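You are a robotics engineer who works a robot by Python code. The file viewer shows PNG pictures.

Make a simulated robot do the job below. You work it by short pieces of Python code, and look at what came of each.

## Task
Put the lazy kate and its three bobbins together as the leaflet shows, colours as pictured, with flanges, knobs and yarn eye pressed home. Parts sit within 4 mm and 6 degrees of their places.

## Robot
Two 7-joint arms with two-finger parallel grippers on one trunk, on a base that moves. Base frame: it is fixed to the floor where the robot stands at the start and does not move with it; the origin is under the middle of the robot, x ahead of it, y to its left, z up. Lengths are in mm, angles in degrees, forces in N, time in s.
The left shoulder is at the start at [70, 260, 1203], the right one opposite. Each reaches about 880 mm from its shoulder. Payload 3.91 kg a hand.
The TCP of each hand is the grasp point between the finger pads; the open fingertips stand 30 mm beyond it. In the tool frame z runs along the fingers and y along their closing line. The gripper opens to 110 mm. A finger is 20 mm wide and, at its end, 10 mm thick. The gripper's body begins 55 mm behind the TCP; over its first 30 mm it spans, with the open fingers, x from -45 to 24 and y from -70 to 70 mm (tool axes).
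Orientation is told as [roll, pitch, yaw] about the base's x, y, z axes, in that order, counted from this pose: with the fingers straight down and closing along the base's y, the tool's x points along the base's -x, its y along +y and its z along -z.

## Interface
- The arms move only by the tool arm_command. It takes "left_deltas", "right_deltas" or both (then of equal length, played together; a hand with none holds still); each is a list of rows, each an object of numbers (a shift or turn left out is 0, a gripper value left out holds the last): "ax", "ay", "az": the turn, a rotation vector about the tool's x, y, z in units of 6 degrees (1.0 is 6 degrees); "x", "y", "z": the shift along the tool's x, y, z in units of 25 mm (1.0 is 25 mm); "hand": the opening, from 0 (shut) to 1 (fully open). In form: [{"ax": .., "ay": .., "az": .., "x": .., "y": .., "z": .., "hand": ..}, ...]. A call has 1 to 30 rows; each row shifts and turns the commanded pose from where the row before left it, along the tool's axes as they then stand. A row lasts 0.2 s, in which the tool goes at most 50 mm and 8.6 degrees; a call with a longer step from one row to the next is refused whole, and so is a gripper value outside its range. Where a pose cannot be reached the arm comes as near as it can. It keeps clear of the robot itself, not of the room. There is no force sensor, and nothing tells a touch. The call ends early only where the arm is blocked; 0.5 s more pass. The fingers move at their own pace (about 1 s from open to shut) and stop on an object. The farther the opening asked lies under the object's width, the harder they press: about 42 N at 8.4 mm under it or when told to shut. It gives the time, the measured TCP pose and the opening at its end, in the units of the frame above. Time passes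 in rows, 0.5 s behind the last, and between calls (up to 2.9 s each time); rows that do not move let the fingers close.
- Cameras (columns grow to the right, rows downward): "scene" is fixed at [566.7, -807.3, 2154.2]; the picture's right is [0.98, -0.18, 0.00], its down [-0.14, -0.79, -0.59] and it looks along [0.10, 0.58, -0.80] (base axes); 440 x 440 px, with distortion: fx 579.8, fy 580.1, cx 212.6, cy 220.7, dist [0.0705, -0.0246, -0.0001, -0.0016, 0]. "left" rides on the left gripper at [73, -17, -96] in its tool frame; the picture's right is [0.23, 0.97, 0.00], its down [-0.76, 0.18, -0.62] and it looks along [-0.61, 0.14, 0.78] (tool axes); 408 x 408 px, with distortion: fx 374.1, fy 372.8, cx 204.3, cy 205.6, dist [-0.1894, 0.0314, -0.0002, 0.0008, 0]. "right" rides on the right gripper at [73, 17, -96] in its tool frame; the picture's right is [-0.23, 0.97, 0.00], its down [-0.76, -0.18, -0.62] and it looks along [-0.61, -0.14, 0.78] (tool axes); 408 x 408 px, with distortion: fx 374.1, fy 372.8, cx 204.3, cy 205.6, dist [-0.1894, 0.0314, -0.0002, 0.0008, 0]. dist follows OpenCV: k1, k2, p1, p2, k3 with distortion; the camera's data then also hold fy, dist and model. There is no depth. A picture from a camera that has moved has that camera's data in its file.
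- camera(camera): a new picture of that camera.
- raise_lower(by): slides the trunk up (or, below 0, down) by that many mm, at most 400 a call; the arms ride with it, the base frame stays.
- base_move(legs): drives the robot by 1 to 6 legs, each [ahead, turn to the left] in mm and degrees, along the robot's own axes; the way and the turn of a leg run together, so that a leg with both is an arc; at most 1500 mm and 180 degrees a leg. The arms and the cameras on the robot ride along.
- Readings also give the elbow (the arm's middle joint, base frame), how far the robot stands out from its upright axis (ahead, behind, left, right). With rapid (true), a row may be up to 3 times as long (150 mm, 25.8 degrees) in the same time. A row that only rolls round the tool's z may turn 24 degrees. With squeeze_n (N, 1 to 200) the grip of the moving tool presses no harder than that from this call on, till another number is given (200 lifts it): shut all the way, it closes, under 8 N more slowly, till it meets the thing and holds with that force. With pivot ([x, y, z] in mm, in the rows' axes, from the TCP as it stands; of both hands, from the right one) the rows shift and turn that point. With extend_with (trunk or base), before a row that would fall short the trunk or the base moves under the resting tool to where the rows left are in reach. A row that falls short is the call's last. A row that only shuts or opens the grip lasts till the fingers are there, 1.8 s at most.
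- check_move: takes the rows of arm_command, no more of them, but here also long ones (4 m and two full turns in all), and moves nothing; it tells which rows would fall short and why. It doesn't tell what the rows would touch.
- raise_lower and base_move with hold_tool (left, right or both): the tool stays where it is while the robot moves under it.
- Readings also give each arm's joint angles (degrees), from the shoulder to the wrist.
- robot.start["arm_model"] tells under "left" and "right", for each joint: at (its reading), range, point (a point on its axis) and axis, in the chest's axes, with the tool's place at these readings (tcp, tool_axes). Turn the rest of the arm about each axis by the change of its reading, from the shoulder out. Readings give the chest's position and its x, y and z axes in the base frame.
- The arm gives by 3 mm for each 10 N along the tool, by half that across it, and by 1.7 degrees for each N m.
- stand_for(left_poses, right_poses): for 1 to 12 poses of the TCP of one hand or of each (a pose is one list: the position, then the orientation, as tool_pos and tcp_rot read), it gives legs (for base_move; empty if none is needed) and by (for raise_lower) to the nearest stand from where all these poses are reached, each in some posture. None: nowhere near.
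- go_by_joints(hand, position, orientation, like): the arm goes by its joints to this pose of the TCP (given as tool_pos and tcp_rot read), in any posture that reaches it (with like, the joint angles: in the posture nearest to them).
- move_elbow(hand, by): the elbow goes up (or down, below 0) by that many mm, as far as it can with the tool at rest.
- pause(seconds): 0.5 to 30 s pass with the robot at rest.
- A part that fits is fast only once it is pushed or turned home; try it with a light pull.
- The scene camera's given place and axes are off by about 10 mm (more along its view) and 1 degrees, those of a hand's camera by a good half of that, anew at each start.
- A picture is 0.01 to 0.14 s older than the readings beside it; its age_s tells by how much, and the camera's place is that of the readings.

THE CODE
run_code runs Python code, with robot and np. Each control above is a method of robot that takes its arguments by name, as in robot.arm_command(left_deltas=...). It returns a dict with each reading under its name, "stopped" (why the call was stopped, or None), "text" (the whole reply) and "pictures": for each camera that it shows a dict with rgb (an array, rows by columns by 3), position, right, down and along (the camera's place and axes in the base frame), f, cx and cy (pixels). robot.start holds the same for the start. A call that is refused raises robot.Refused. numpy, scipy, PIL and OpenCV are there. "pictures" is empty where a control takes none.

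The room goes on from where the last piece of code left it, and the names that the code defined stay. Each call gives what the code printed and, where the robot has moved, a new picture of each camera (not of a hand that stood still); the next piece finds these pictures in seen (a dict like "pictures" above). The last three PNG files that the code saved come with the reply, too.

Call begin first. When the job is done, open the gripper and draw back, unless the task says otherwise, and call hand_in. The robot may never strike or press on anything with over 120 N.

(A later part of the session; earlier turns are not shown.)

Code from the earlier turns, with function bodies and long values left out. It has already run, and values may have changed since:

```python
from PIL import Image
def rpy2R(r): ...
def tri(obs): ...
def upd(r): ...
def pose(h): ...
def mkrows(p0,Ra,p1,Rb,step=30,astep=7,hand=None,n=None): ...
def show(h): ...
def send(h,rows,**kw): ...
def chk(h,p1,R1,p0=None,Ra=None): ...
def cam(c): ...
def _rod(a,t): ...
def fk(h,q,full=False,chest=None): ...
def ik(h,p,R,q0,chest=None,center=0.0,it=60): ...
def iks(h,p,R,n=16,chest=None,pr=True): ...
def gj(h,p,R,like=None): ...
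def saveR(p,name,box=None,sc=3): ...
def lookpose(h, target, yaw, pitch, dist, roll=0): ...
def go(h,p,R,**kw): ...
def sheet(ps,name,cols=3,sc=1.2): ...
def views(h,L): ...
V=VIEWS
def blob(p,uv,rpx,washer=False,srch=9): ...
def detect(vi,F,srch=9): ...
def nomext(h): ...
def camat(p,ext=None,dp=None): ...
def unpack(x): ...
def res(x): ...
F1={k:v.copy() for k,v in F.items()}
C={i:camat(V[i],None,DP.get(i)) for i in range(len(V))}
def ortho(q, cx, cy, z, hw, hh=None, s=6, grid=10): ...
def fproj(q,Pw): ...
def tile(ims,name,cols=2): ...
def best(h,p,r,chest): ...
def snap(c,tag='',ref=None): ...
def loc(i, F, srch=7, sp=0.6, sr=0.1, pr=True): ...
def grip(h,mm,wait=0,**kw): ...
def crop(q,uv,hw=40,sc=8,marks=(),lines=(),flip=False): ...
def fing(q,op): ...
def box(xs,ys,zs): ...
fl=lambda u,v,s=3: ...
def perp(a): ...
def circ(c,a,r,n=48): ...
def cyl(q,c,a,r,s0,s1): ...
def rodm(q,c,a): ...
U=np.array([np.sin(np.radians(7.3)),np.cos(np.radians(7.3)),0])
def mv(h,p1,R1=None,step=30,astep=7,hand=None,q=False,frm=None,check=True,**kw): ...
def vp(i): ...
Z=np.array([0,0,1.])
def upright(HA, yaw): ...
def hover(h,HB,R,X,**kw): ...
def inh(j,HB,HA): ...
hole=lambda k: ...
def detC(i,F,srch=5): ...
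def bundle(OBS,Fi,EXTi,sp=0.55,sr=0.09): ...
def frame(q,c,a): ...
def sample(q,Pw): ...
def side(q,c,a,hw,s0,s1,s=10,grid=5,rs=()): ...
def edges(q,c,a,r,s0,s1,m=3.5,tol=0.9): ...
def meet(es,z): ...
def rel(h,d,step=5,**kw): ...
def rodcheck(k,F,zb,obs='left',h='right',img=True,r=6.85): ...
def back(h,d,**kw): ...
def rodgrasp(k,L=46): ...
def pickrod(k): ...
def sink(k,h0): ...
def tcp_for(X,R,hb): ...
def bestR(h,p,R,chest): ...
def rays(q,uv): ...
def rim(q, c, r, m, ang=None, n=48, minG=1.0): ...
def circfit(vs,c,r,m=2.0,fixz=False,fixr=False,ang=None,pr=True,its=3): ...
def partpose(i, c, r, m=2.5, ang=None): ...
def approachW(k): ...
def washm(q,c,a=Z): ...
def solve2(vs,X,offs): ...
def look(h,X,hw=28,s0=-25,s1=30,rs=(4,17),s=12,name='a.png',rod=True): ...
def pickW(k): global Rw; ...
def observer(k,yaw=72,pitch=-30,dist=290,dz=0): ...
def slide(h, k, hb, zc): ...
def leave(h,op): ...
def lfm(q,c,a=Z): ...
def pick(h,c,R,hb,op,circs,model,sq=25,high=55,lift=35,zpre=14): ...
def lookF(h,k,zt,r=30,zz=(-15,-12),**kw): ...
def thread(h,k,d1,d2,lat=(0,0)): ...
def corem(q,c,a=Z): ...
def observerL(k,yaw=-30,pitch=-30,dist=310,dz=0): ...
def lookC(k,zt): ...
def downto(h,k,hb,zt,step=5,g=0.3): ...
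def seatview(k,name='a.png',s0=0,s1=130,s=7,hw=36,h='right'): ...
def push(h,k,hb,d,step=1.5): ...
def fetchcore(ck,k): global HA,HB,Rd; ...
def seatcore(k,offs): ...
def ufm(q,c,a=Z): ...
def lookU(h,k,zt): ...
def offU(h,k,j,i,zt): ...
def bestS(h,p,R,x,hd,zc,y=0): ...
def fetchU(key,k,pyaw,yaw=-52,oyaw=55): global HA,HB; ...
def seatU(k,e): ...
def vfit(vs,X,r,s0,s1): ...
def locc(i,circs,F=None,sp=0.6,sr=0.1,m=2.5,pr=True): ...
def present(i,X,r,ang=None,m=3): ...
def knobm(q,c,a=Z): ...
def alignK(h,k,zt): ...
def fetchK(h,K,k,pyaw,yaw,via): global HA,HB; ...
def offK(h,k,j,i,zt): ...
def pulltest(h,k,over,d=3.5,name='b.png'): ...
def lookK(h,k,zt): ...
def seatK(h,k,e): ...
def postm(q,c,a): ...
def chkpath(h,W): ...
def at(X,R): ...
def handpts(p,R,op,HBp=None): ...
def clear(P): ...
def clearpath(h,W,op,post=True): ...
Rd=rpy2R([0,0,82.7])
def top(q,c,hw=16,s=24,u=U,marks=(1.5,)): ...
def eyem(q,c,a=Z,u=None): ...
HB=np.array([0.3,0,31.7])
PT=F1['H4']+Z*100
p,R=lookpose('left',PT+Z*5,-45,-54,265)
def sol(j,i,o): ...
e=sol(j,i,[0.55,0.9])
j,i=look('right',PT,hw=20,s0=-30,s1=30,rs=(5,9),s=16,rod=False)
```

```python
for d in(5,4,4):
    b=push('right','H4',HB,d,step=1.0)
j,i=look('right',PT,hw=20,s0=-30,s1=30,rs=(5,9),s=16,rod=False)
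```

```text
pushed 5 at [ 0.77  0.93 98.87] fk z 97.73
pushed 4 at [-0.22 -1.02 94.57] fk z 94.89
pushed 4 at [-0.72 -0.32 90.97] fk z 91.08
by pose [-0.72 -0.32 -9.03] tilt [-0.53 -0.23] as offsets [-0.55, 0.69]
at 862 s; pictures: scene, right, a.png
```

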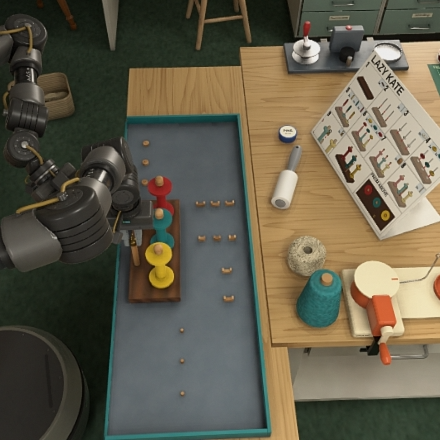

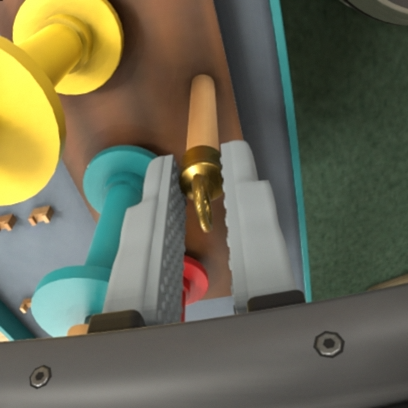

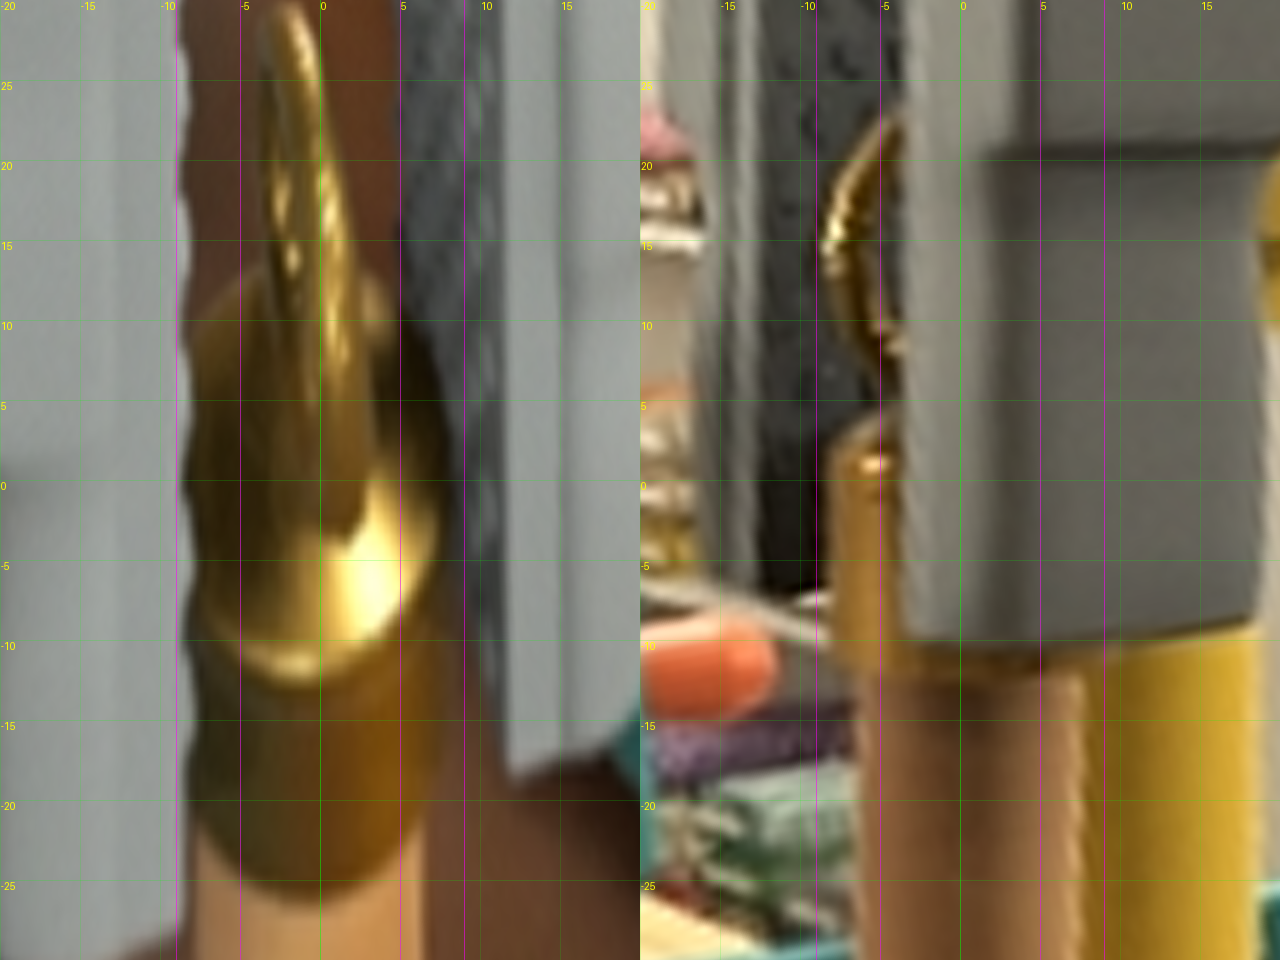

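```python
for d in(4,4,3):
    b=push('right','H4',HB,d,step=1.5)
r=robot.pause(seconds=0.6);upd(r)
j,i=look('right',PT,hw=20,s0=-30,s1=30,rs=(5,9),s=14,rod=False)
push('right','H4',HB,-11.5,step=3);i=snap('left');q0=C[i];j0=snap('right')
push('right','H4',HB,-4.5,step=1);i=snap('left');q=dict(q0);q['rgb']=V[i]['rgb'];j1=snap('right')
tile([side(x,PT,Z,18,-35,25,14) for x in(q0,q)],'b.png')
tile([crop(C[v],(204,130),110,4,flip=True) for v in(j0,j1)],'c.png')
```

```text
pushed 4 at [-1.07  0.19 90.67] fk z 90.32
pushed 4 at [-0.37  0.02 90.27] fk z 90.46
pushed 3 at [-0.16 -0.17 90.17] fk z 90.59
by pose [-0.16 -0.17 -9.83] tilt [-0.65 -0.32] as offsets [-0.08, 0.23]
pushed -11.5 at [-1.01 -0.96 90.77] fk z 90.41
pushed -4.5 at [-0.08  0.1  95.67] fk z 94.71
at 868 s; pictures: scene, right, a.png, b.png, c.png
```

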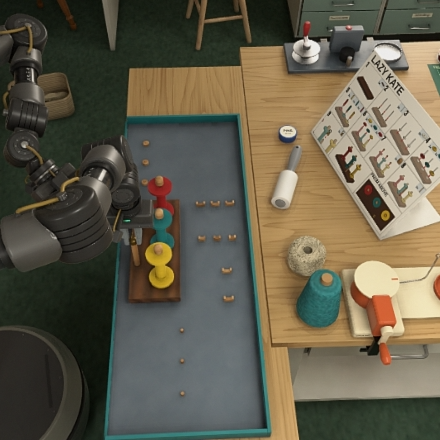

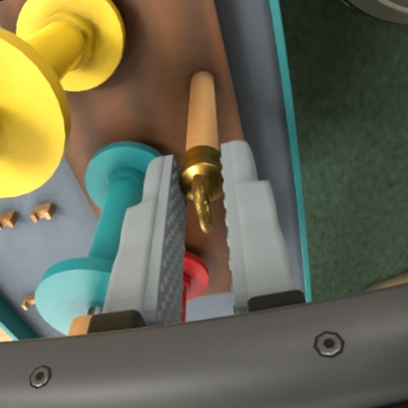

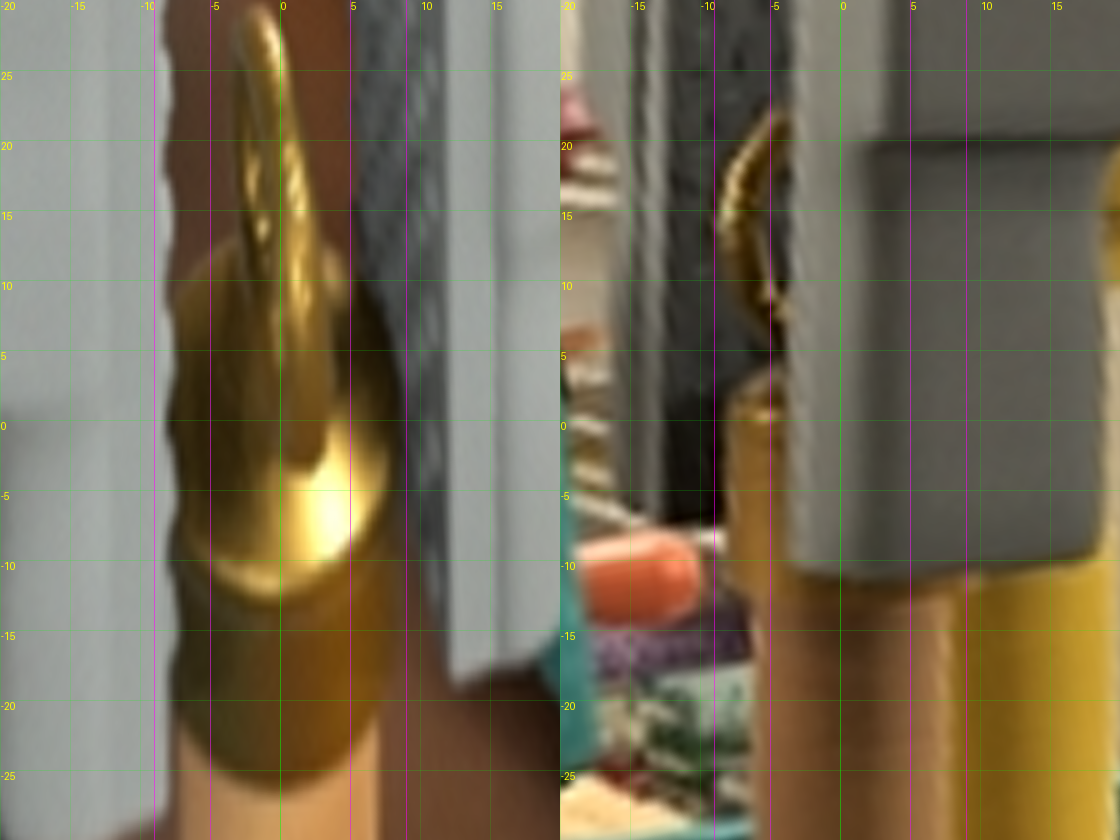

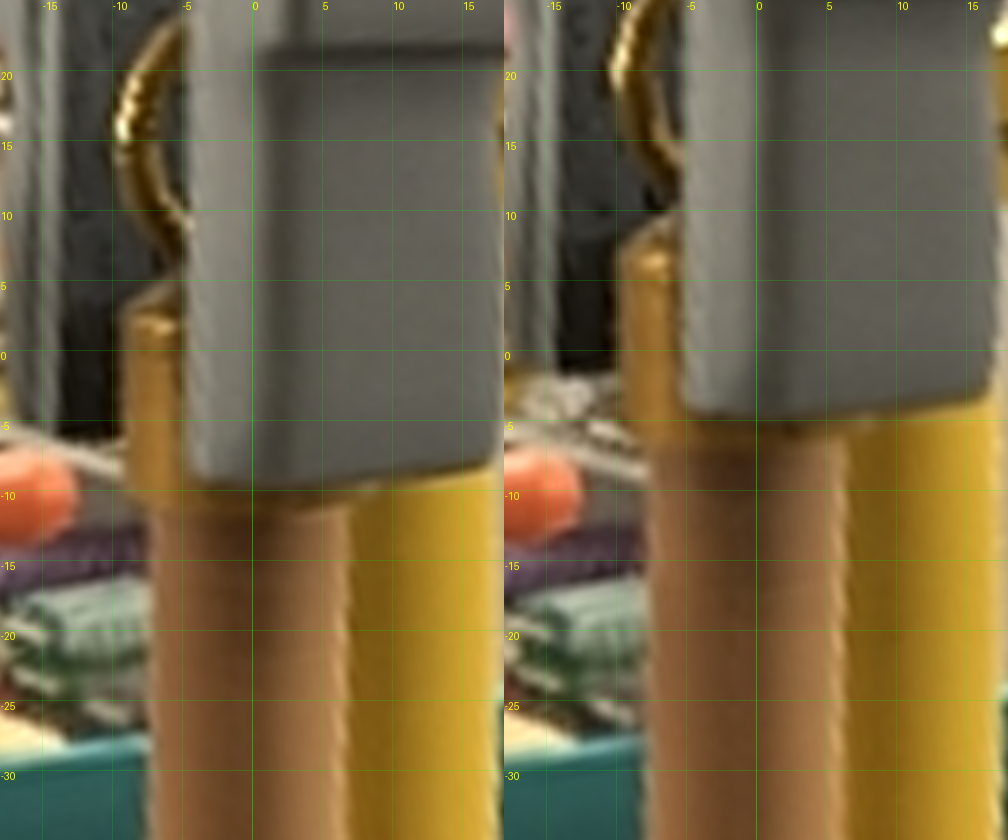

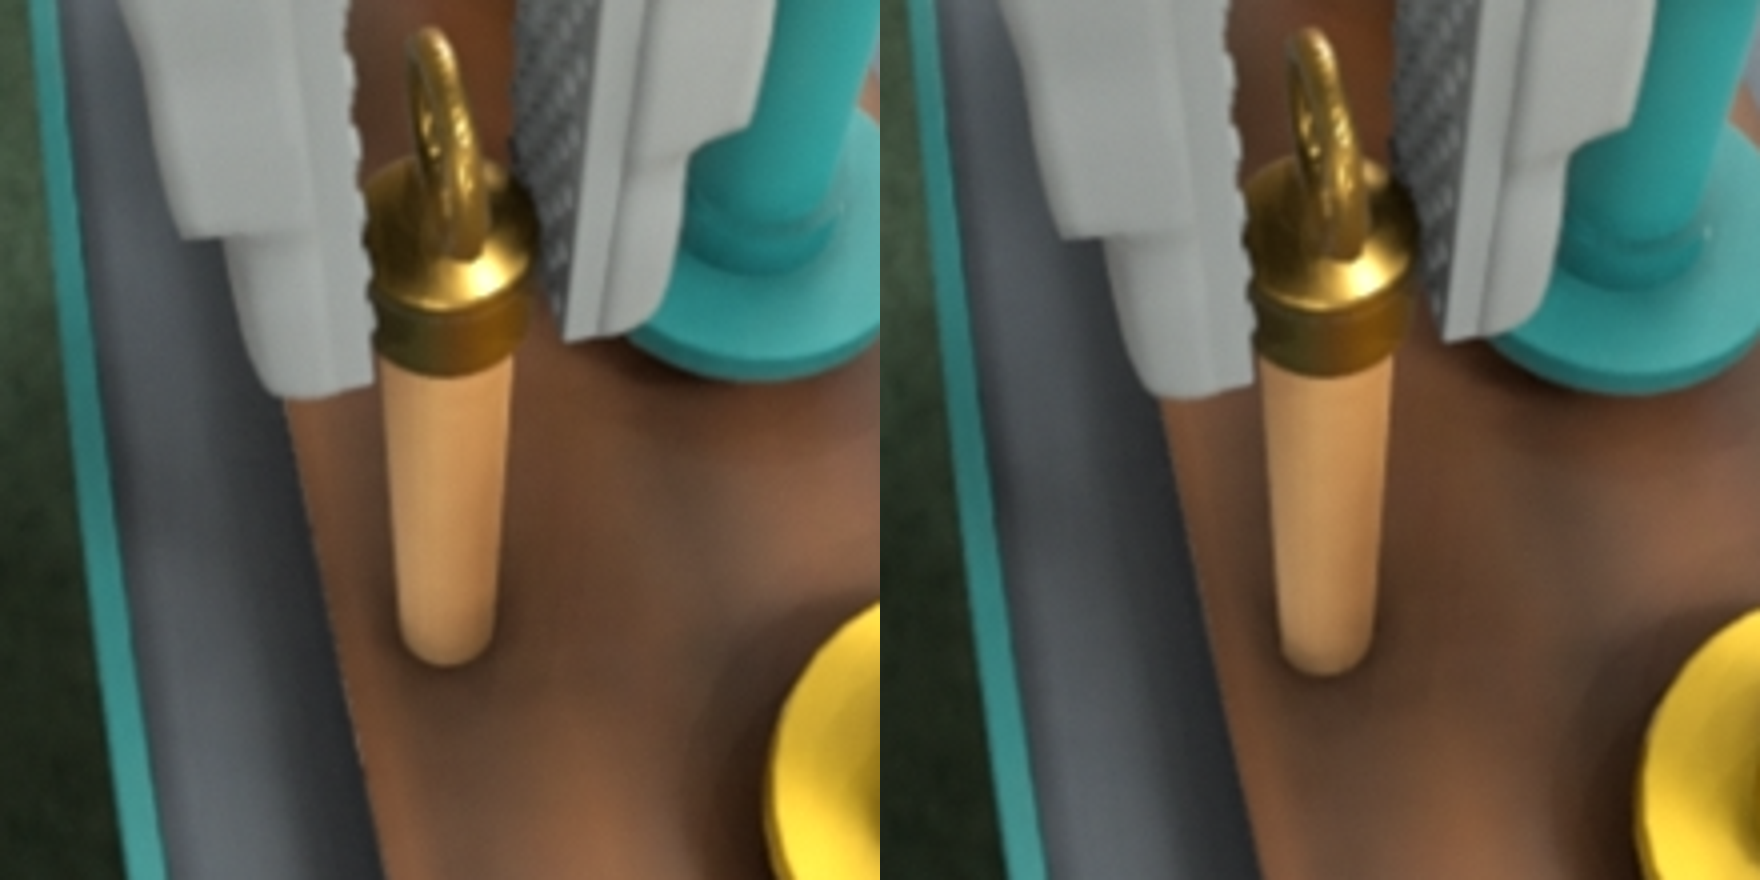

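```python
push('right','H4',HB,8,step=1.5)
push('right','H4',HB,-3,step=1.5)
grip('right',32)
rel('right',[0,0,60],step=8)
p0,Ra=pose('right')
mv('right',PT+Z*(100)-Rd[:,1]*17+U*25,Rd,step=10)
j=snap('right');i=snap('left')
tile([top(C[j],PT+Z*15.5),side(C[i],PT,Z,22,-35,35,11,rs=[7,9])],'a.png')
```

```text
pushed 8 at [ 0.46 -0.83 91.17] fk z 91.87
pushed -3 at [ 0.49 -0.46 91.27] fk z 91.62
right opening 31.4
right pos [ 531.5   -5.2 1098.9] rot [-0.3  0.  82.1] open 31.4 J [ 107.3    3.5 -112.2   88.4  -69.3   17.6   97.6] elb [ 450.7 -221.6 1434.1]
right pos [ 550.    15.8 1116.9] rot [ 0.3  0.1 83.2] open 31.4 J [ 108.6   -0.9 -113.2   78.9  -70.4   23.    91.7] elb [ 439.7 -193.1 1436.5]
at 874 s; pictures: scene, right, a.png
```

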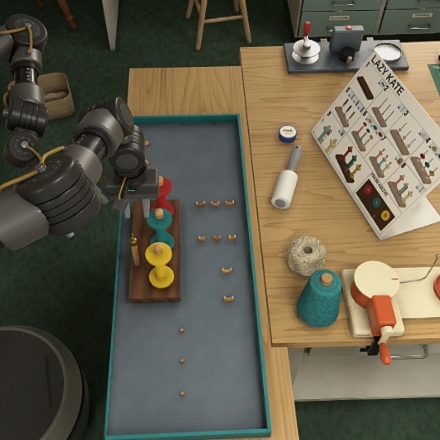

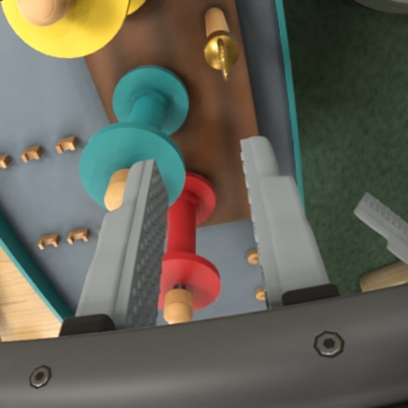

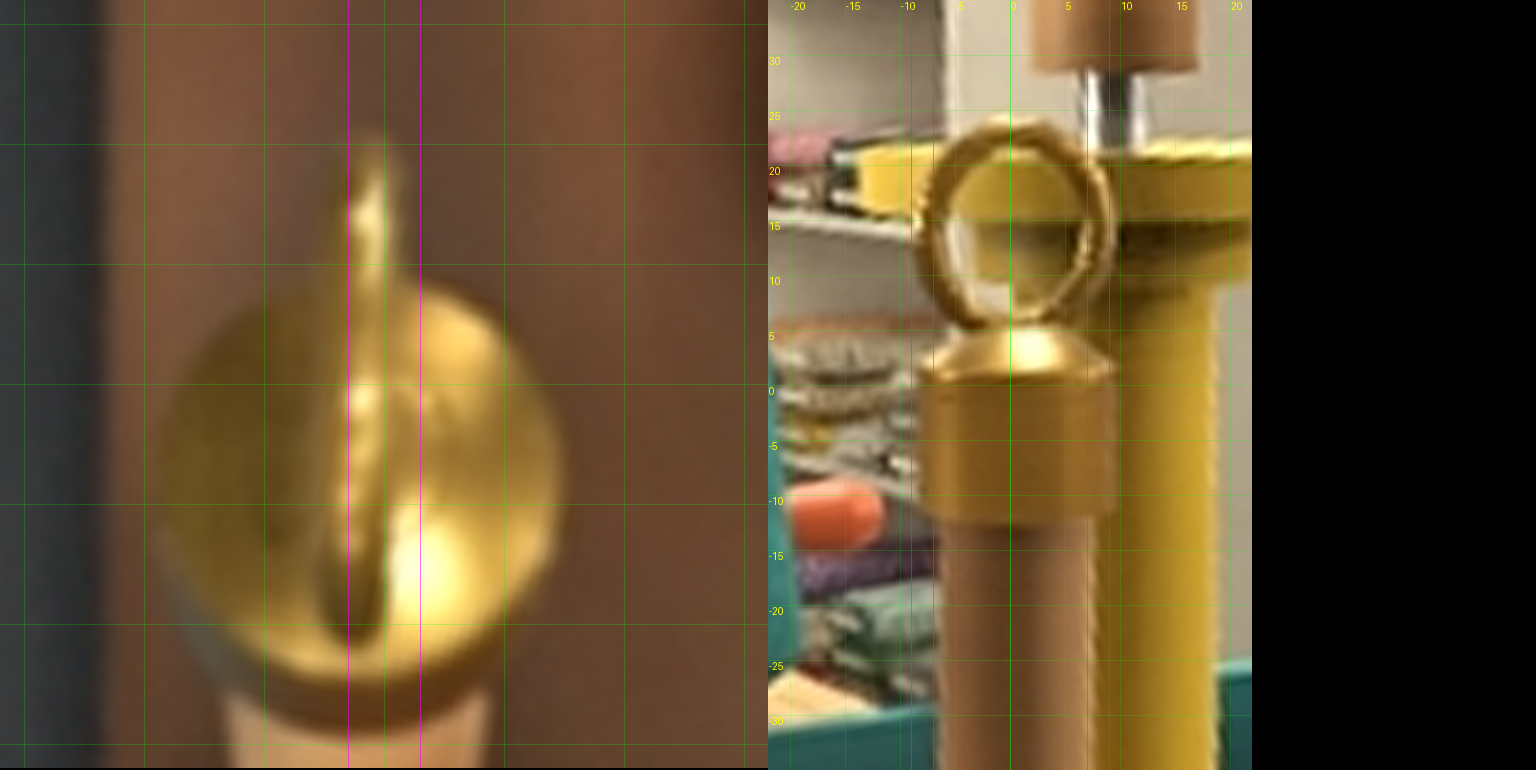

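```python
mv('right',[545,-20,1160],Rd,step=20)
mv('right',[540,-260,1170],rpy2R([0,-10,70]),step=25,hand=1)
mid=F1['H2']+Z*70
p,R=lookpose('left',mid,-22,-45,400);print(p)
t=chk('left',p,R,*pose('left'));print(t,clearpath('left',[(p,R)],110,False))
if 'every row' in t: mv('left',p,R,step=20)
i=snap('left')
tile([crop(C[i],fproj(C[i],mid),190,3,flip=True)],'a.png')
print([(k,v['cam'],np.round(v['position']).tolist()) for k,v in enumerate(V[:22])])
```

```text
right pos [ 545.4  -19.5 1159.1] rot [-0.5 -0.1 82.6] open 31.4 J [ 115.3    4.6 -114.2   87.2  -69.1   25.9   94.4] elb [ 430.1 -230.5 1477.8]
right pos [ 539.4 -259.1 1169. ] rot [ 0.1 -9.8 69.8] open 109.9 J [ 120.4   44.4 -117.   107.6  -68.4   19.4   88.6] elb [ 364.8 -479.8 1462.8]
[ 341.24   98.04 1070.41]
left hand would fall short: row 5, 6, 7, 8, 9, 10 (row 5: joint 4 at its end (1 is at the shoulder); short by 4.0 mm and 1.0 degrees; the last pose is in reach with the trunk moved by 100.0 mm; with extend_with the robot looks for a place from which the rows are in reach) [[100, 102, 163]]
[(0, 'left', [554.0, 284.0, 1211.0]), (1, 'left', [564.0, 216.0, 1222.0]), (2, 'left', [650.0, 239.0, 1166.0]), (3, 'left', [724.0, 282.0, 1222.0]), (4, 'left', [749.0, 378.0, 1210.0]), (5, 'left', [659.0, 441.0, 1220.0]), (6, 'left', [573.0, 418.0, 1155.0]), (7, 'left', [568.0, 559.0, 1108.0]), (8, 'left', [467.0, 490.0, 1164.0]), (9, 'left', [446.0, 296.0, 1242.0]), (10, 'left', [576.0, 234.0, 1221.0]), (11, 'left', [648.0, 169.0, 1172.0]), (12, 'left', [672.0, 169.0, 1239.0]), (13, 'left', [503.0, 134.0, 1209.0]), (14, 'left', [507.0, 73.0, 1172.0]), (15, 'right', [513.0, 129.0, 1256.0]), (16, 'right', [633.0, 148.0, 1239.0]), (17, 'right', [729.0, 39.0, 1238.0]), (18, 'right', [714.0, -152.0, 1258.0]), (19, 'right',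 [658.0, -167.0, 1238.0]), (20, 'right', [540.0, -120.0, 1249.0]), (21, 'right', [459.0, -69.0, 1236.0])]
at 878 s; pictures: scene, right
```

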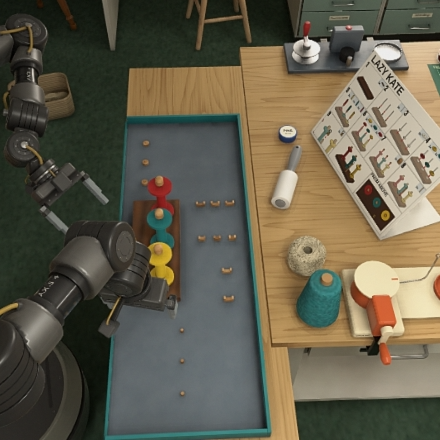

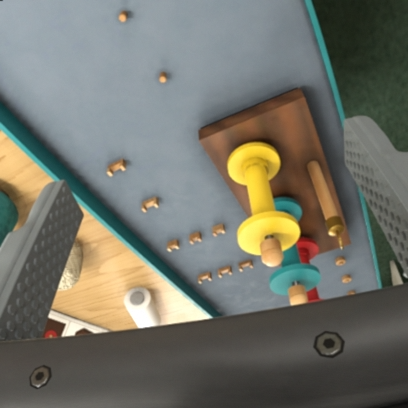

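```python
p,R=lookpose('left',mid,-32,-27,370);print(p)
t=chk('left',p,R,*pose('left'));print(t,clearpath('left',[(p,R)],110,False))
if 'every row' in t: mv('left',p,R,step=20)
mv('right',[520,-380,1170],rpy2R([0,-20,55]),step=25)
i=snap('left')
crop(C[i],fproj(C[i],mid),170,3,flip=True).save('a.png')
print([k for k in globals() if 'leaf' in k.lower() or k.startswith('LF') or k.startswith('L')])
import glob;print(glob.glob('*.png'))
```

```text
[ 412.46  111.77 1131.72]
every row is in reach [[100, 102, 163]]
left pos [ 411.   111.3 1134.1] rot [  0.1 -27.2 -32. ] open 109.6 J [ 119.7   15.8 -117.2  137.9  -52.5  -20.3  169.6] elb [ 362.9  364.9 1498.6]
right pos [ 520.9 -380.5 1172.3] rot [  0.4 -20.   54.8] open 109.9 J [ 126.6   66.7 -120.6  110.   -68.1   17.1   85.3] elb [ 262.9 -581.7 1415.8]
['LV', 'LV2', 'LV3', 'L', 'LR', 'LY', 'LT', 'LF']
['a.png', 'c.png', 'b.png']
at 881 s; pictures: scene, right, left, a.png
```

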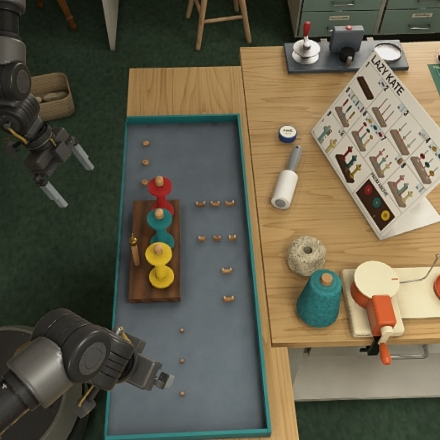

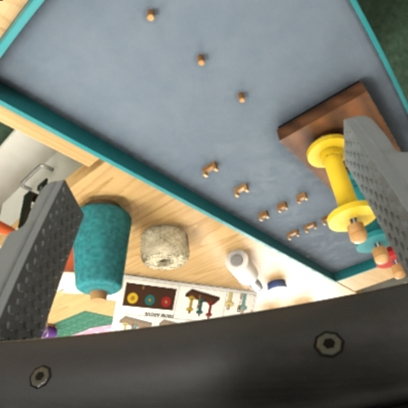

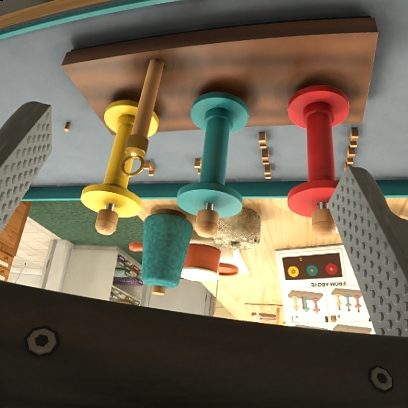

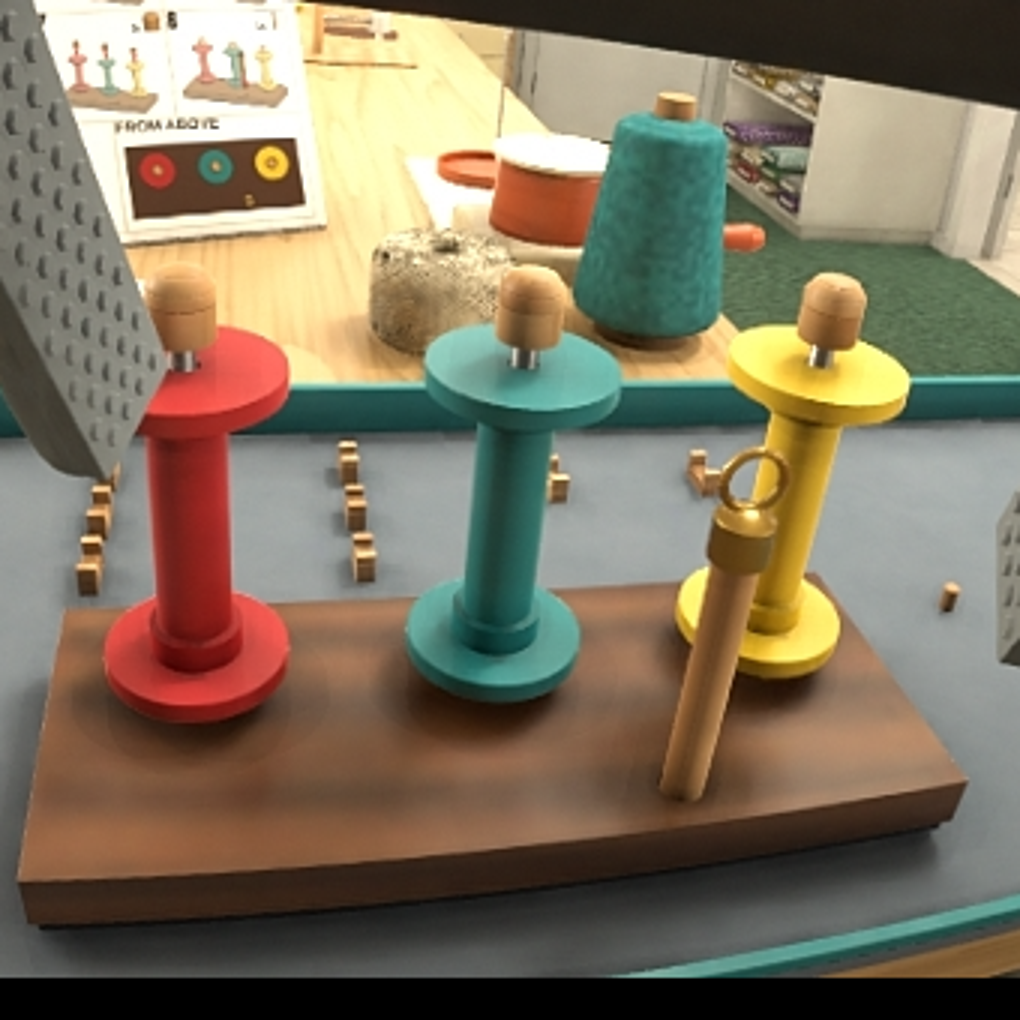

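```python
ims=[]
for n in('LV','LV2','LV3'):
    v=globals()[n];print(n,type(v),len(v) if hasattr(v,'__len__') else v)
    L_=[v] if isinstance(v,dict) and 'rgb' in v else (list(v.values()) if isinstance(v,dict) else (list(v) if hasattr(v,'__len__') else [v]))
    for x in L_:
        if isinstance(x,(int,np.integer)):x=V[x]
        if isinstance(x,dict) and 'rgb' in x: ims.append(Image.fromarray(np.asarray(x['rgb']).astype(np.uint8)).rotate(180).resize((900,900),Image.BICUBIC))
print(len(ims));tile(ims[:4],'a.png',2)
```

```text
LV <class 'dict'> 12
LV2 <class 'dict'> 12
LV3 <class 'dict'> 12
3
at 881 s; pictures: a.png
```

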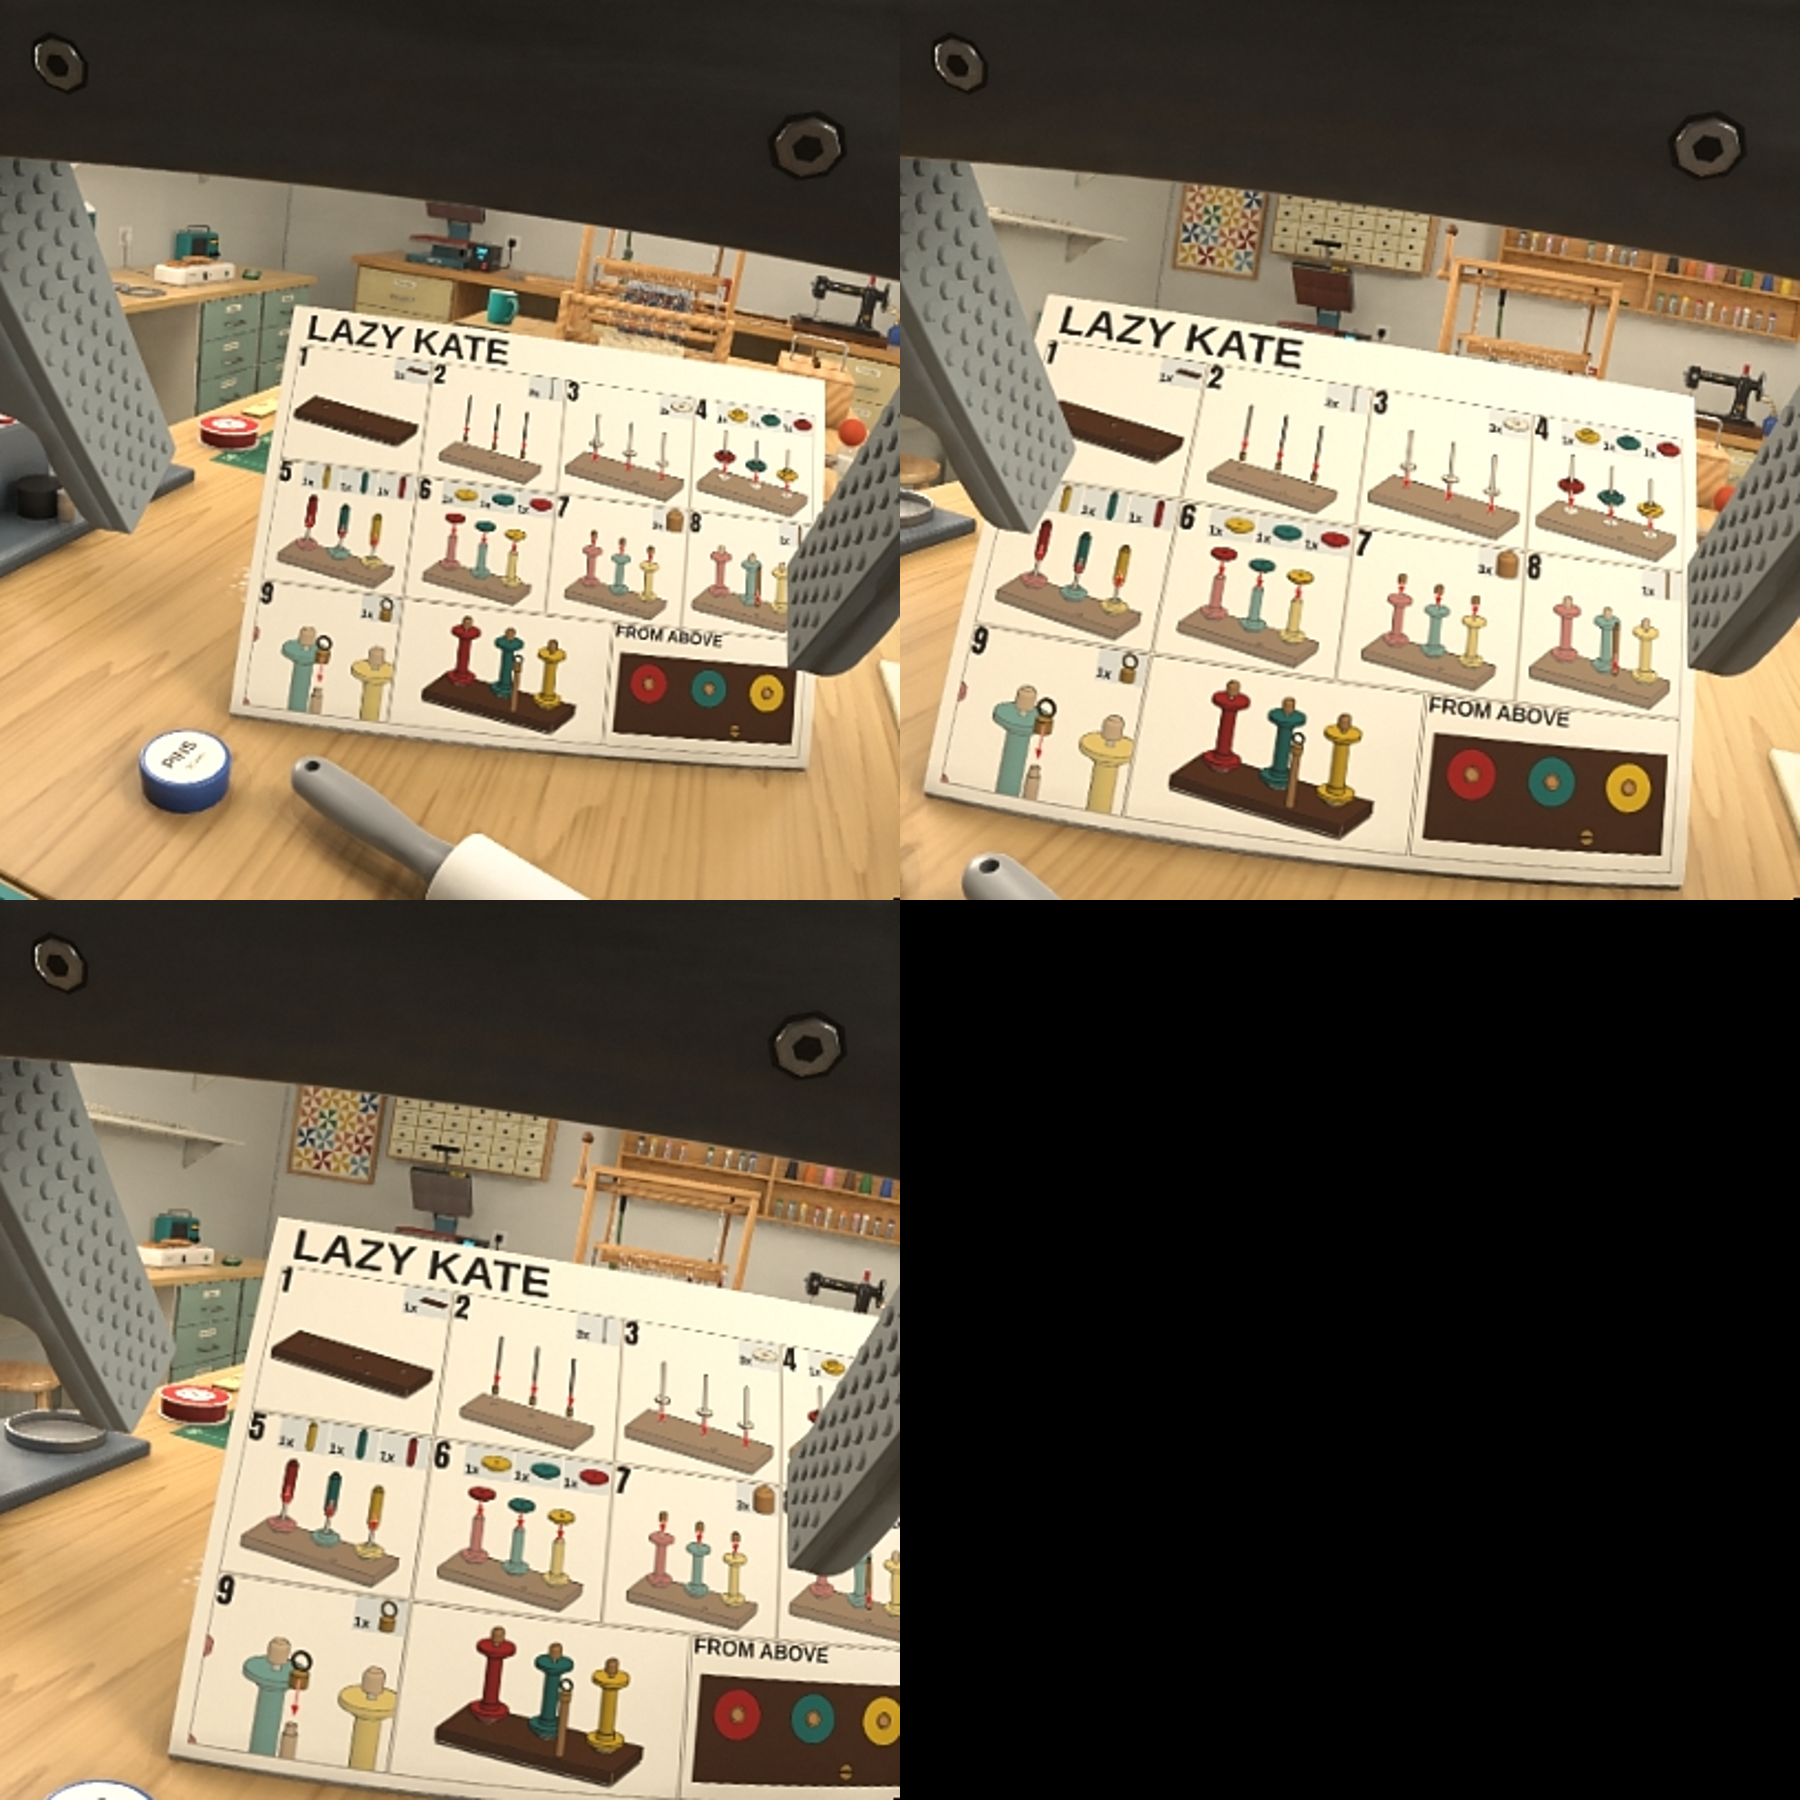

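```python
mv('left',[410,290,1190],rpy2R([0,-25,-45]),step=25,hand=1)
r=robot.pause(seconds=2);upd(r)
s=snap('scene')
A=Image.fromarray(np.asarray(robot.start['pictures']['scene']['rgb']).astype(np.uint8)).resize((880,880),Image.BICUBIC) if 'pictures' in robot.start and 'scene' in robot.start['pictures'] else None
B=Image.fromarray(np.asarray(V[s]['rgb']).astype(np.uint8)).resize((880,880),Image.BICUBIC)
tile([x for x in(A,B) if x is not None],'a.png',2);show('left');show('right')
```

```text
left pos [ 410.2  290.2 1188.3] rot [  0.  -25.4 -44.9] open 109.6 J [ 129.6   55.2 -120.   135.4  -54.5    5.3  120.9] elb [ 206.5  572.8 1468.3]
left pos [ 410.1  290.4 1188.2] rot [  0.  -25.4 -44.9] open 109.6 J [ 129.6   55.2 -120.   135.4  -54.5    5.3  120.9] elb [ 206.5  572.8 1468.3]
right pos [ 520.7 -381.9 1171. ] rot [  0.4 -20.   54.8] open 109.9 J [ 126.4   66.7 -120.7  109.9  -67.9   16.9   85.2] elb [ 264.9 -582.9 1421. ]
at 886 s; pictures: scene, left, a.png
```

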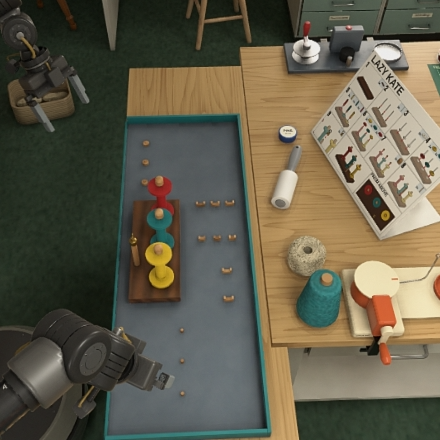

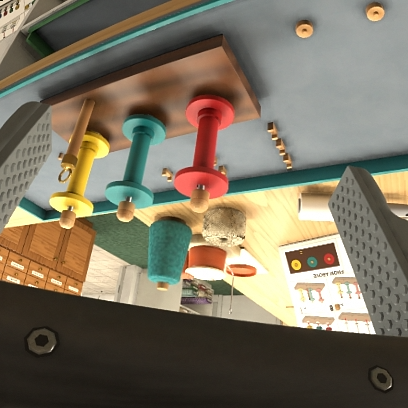

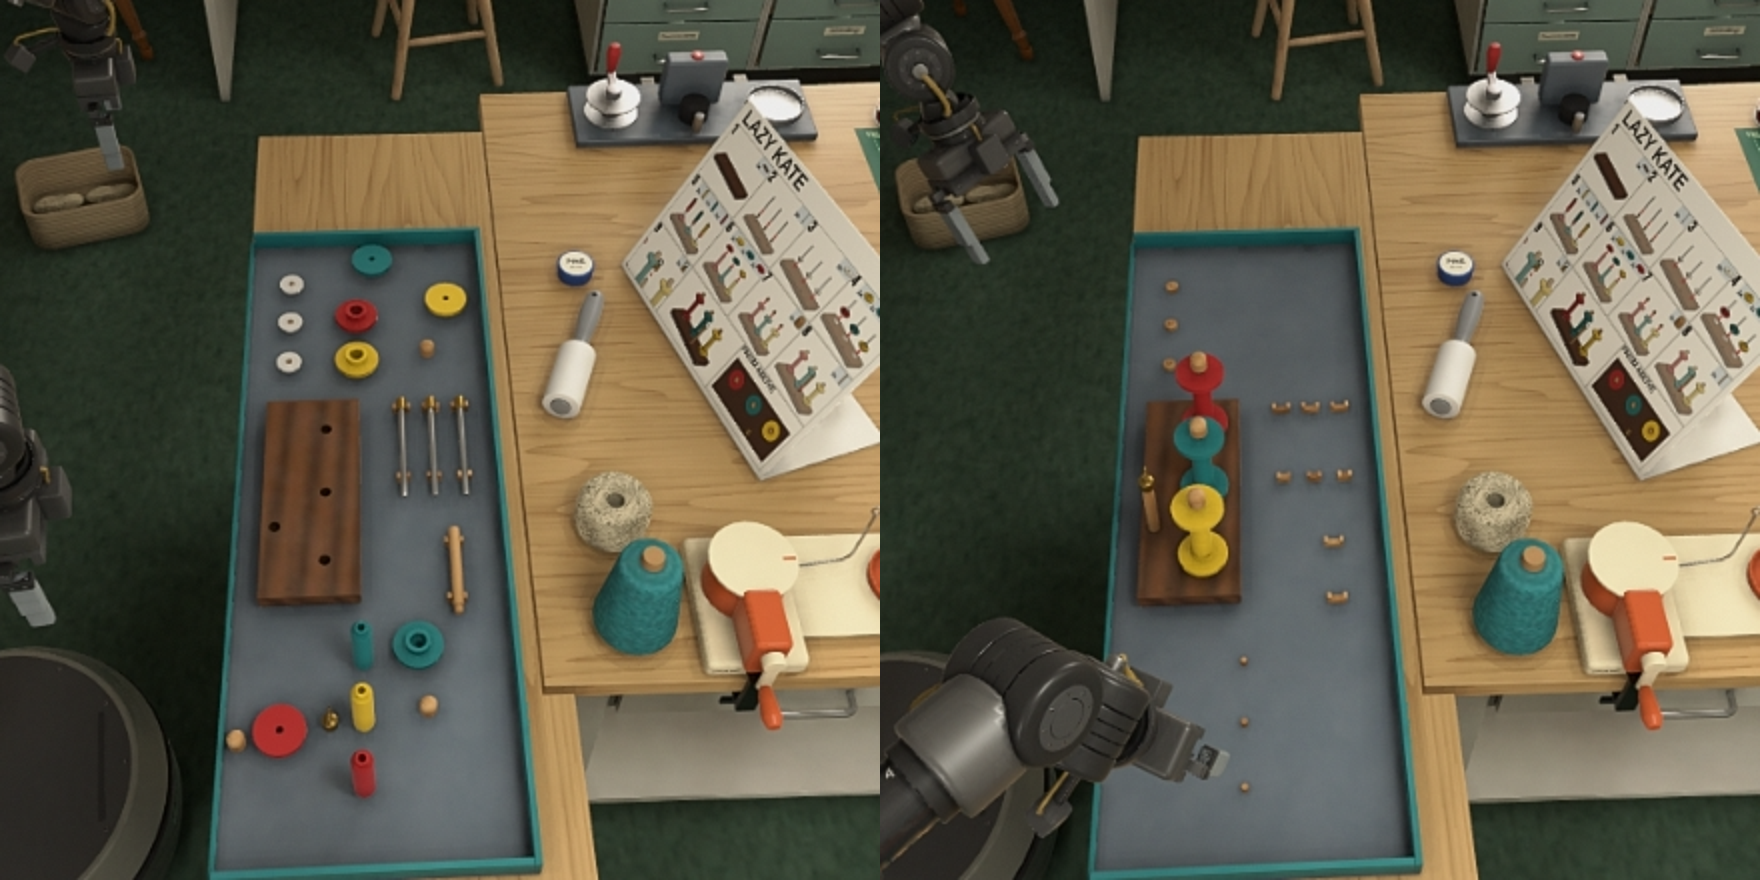

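Request:
hand_in()

```text
Handed in.
```

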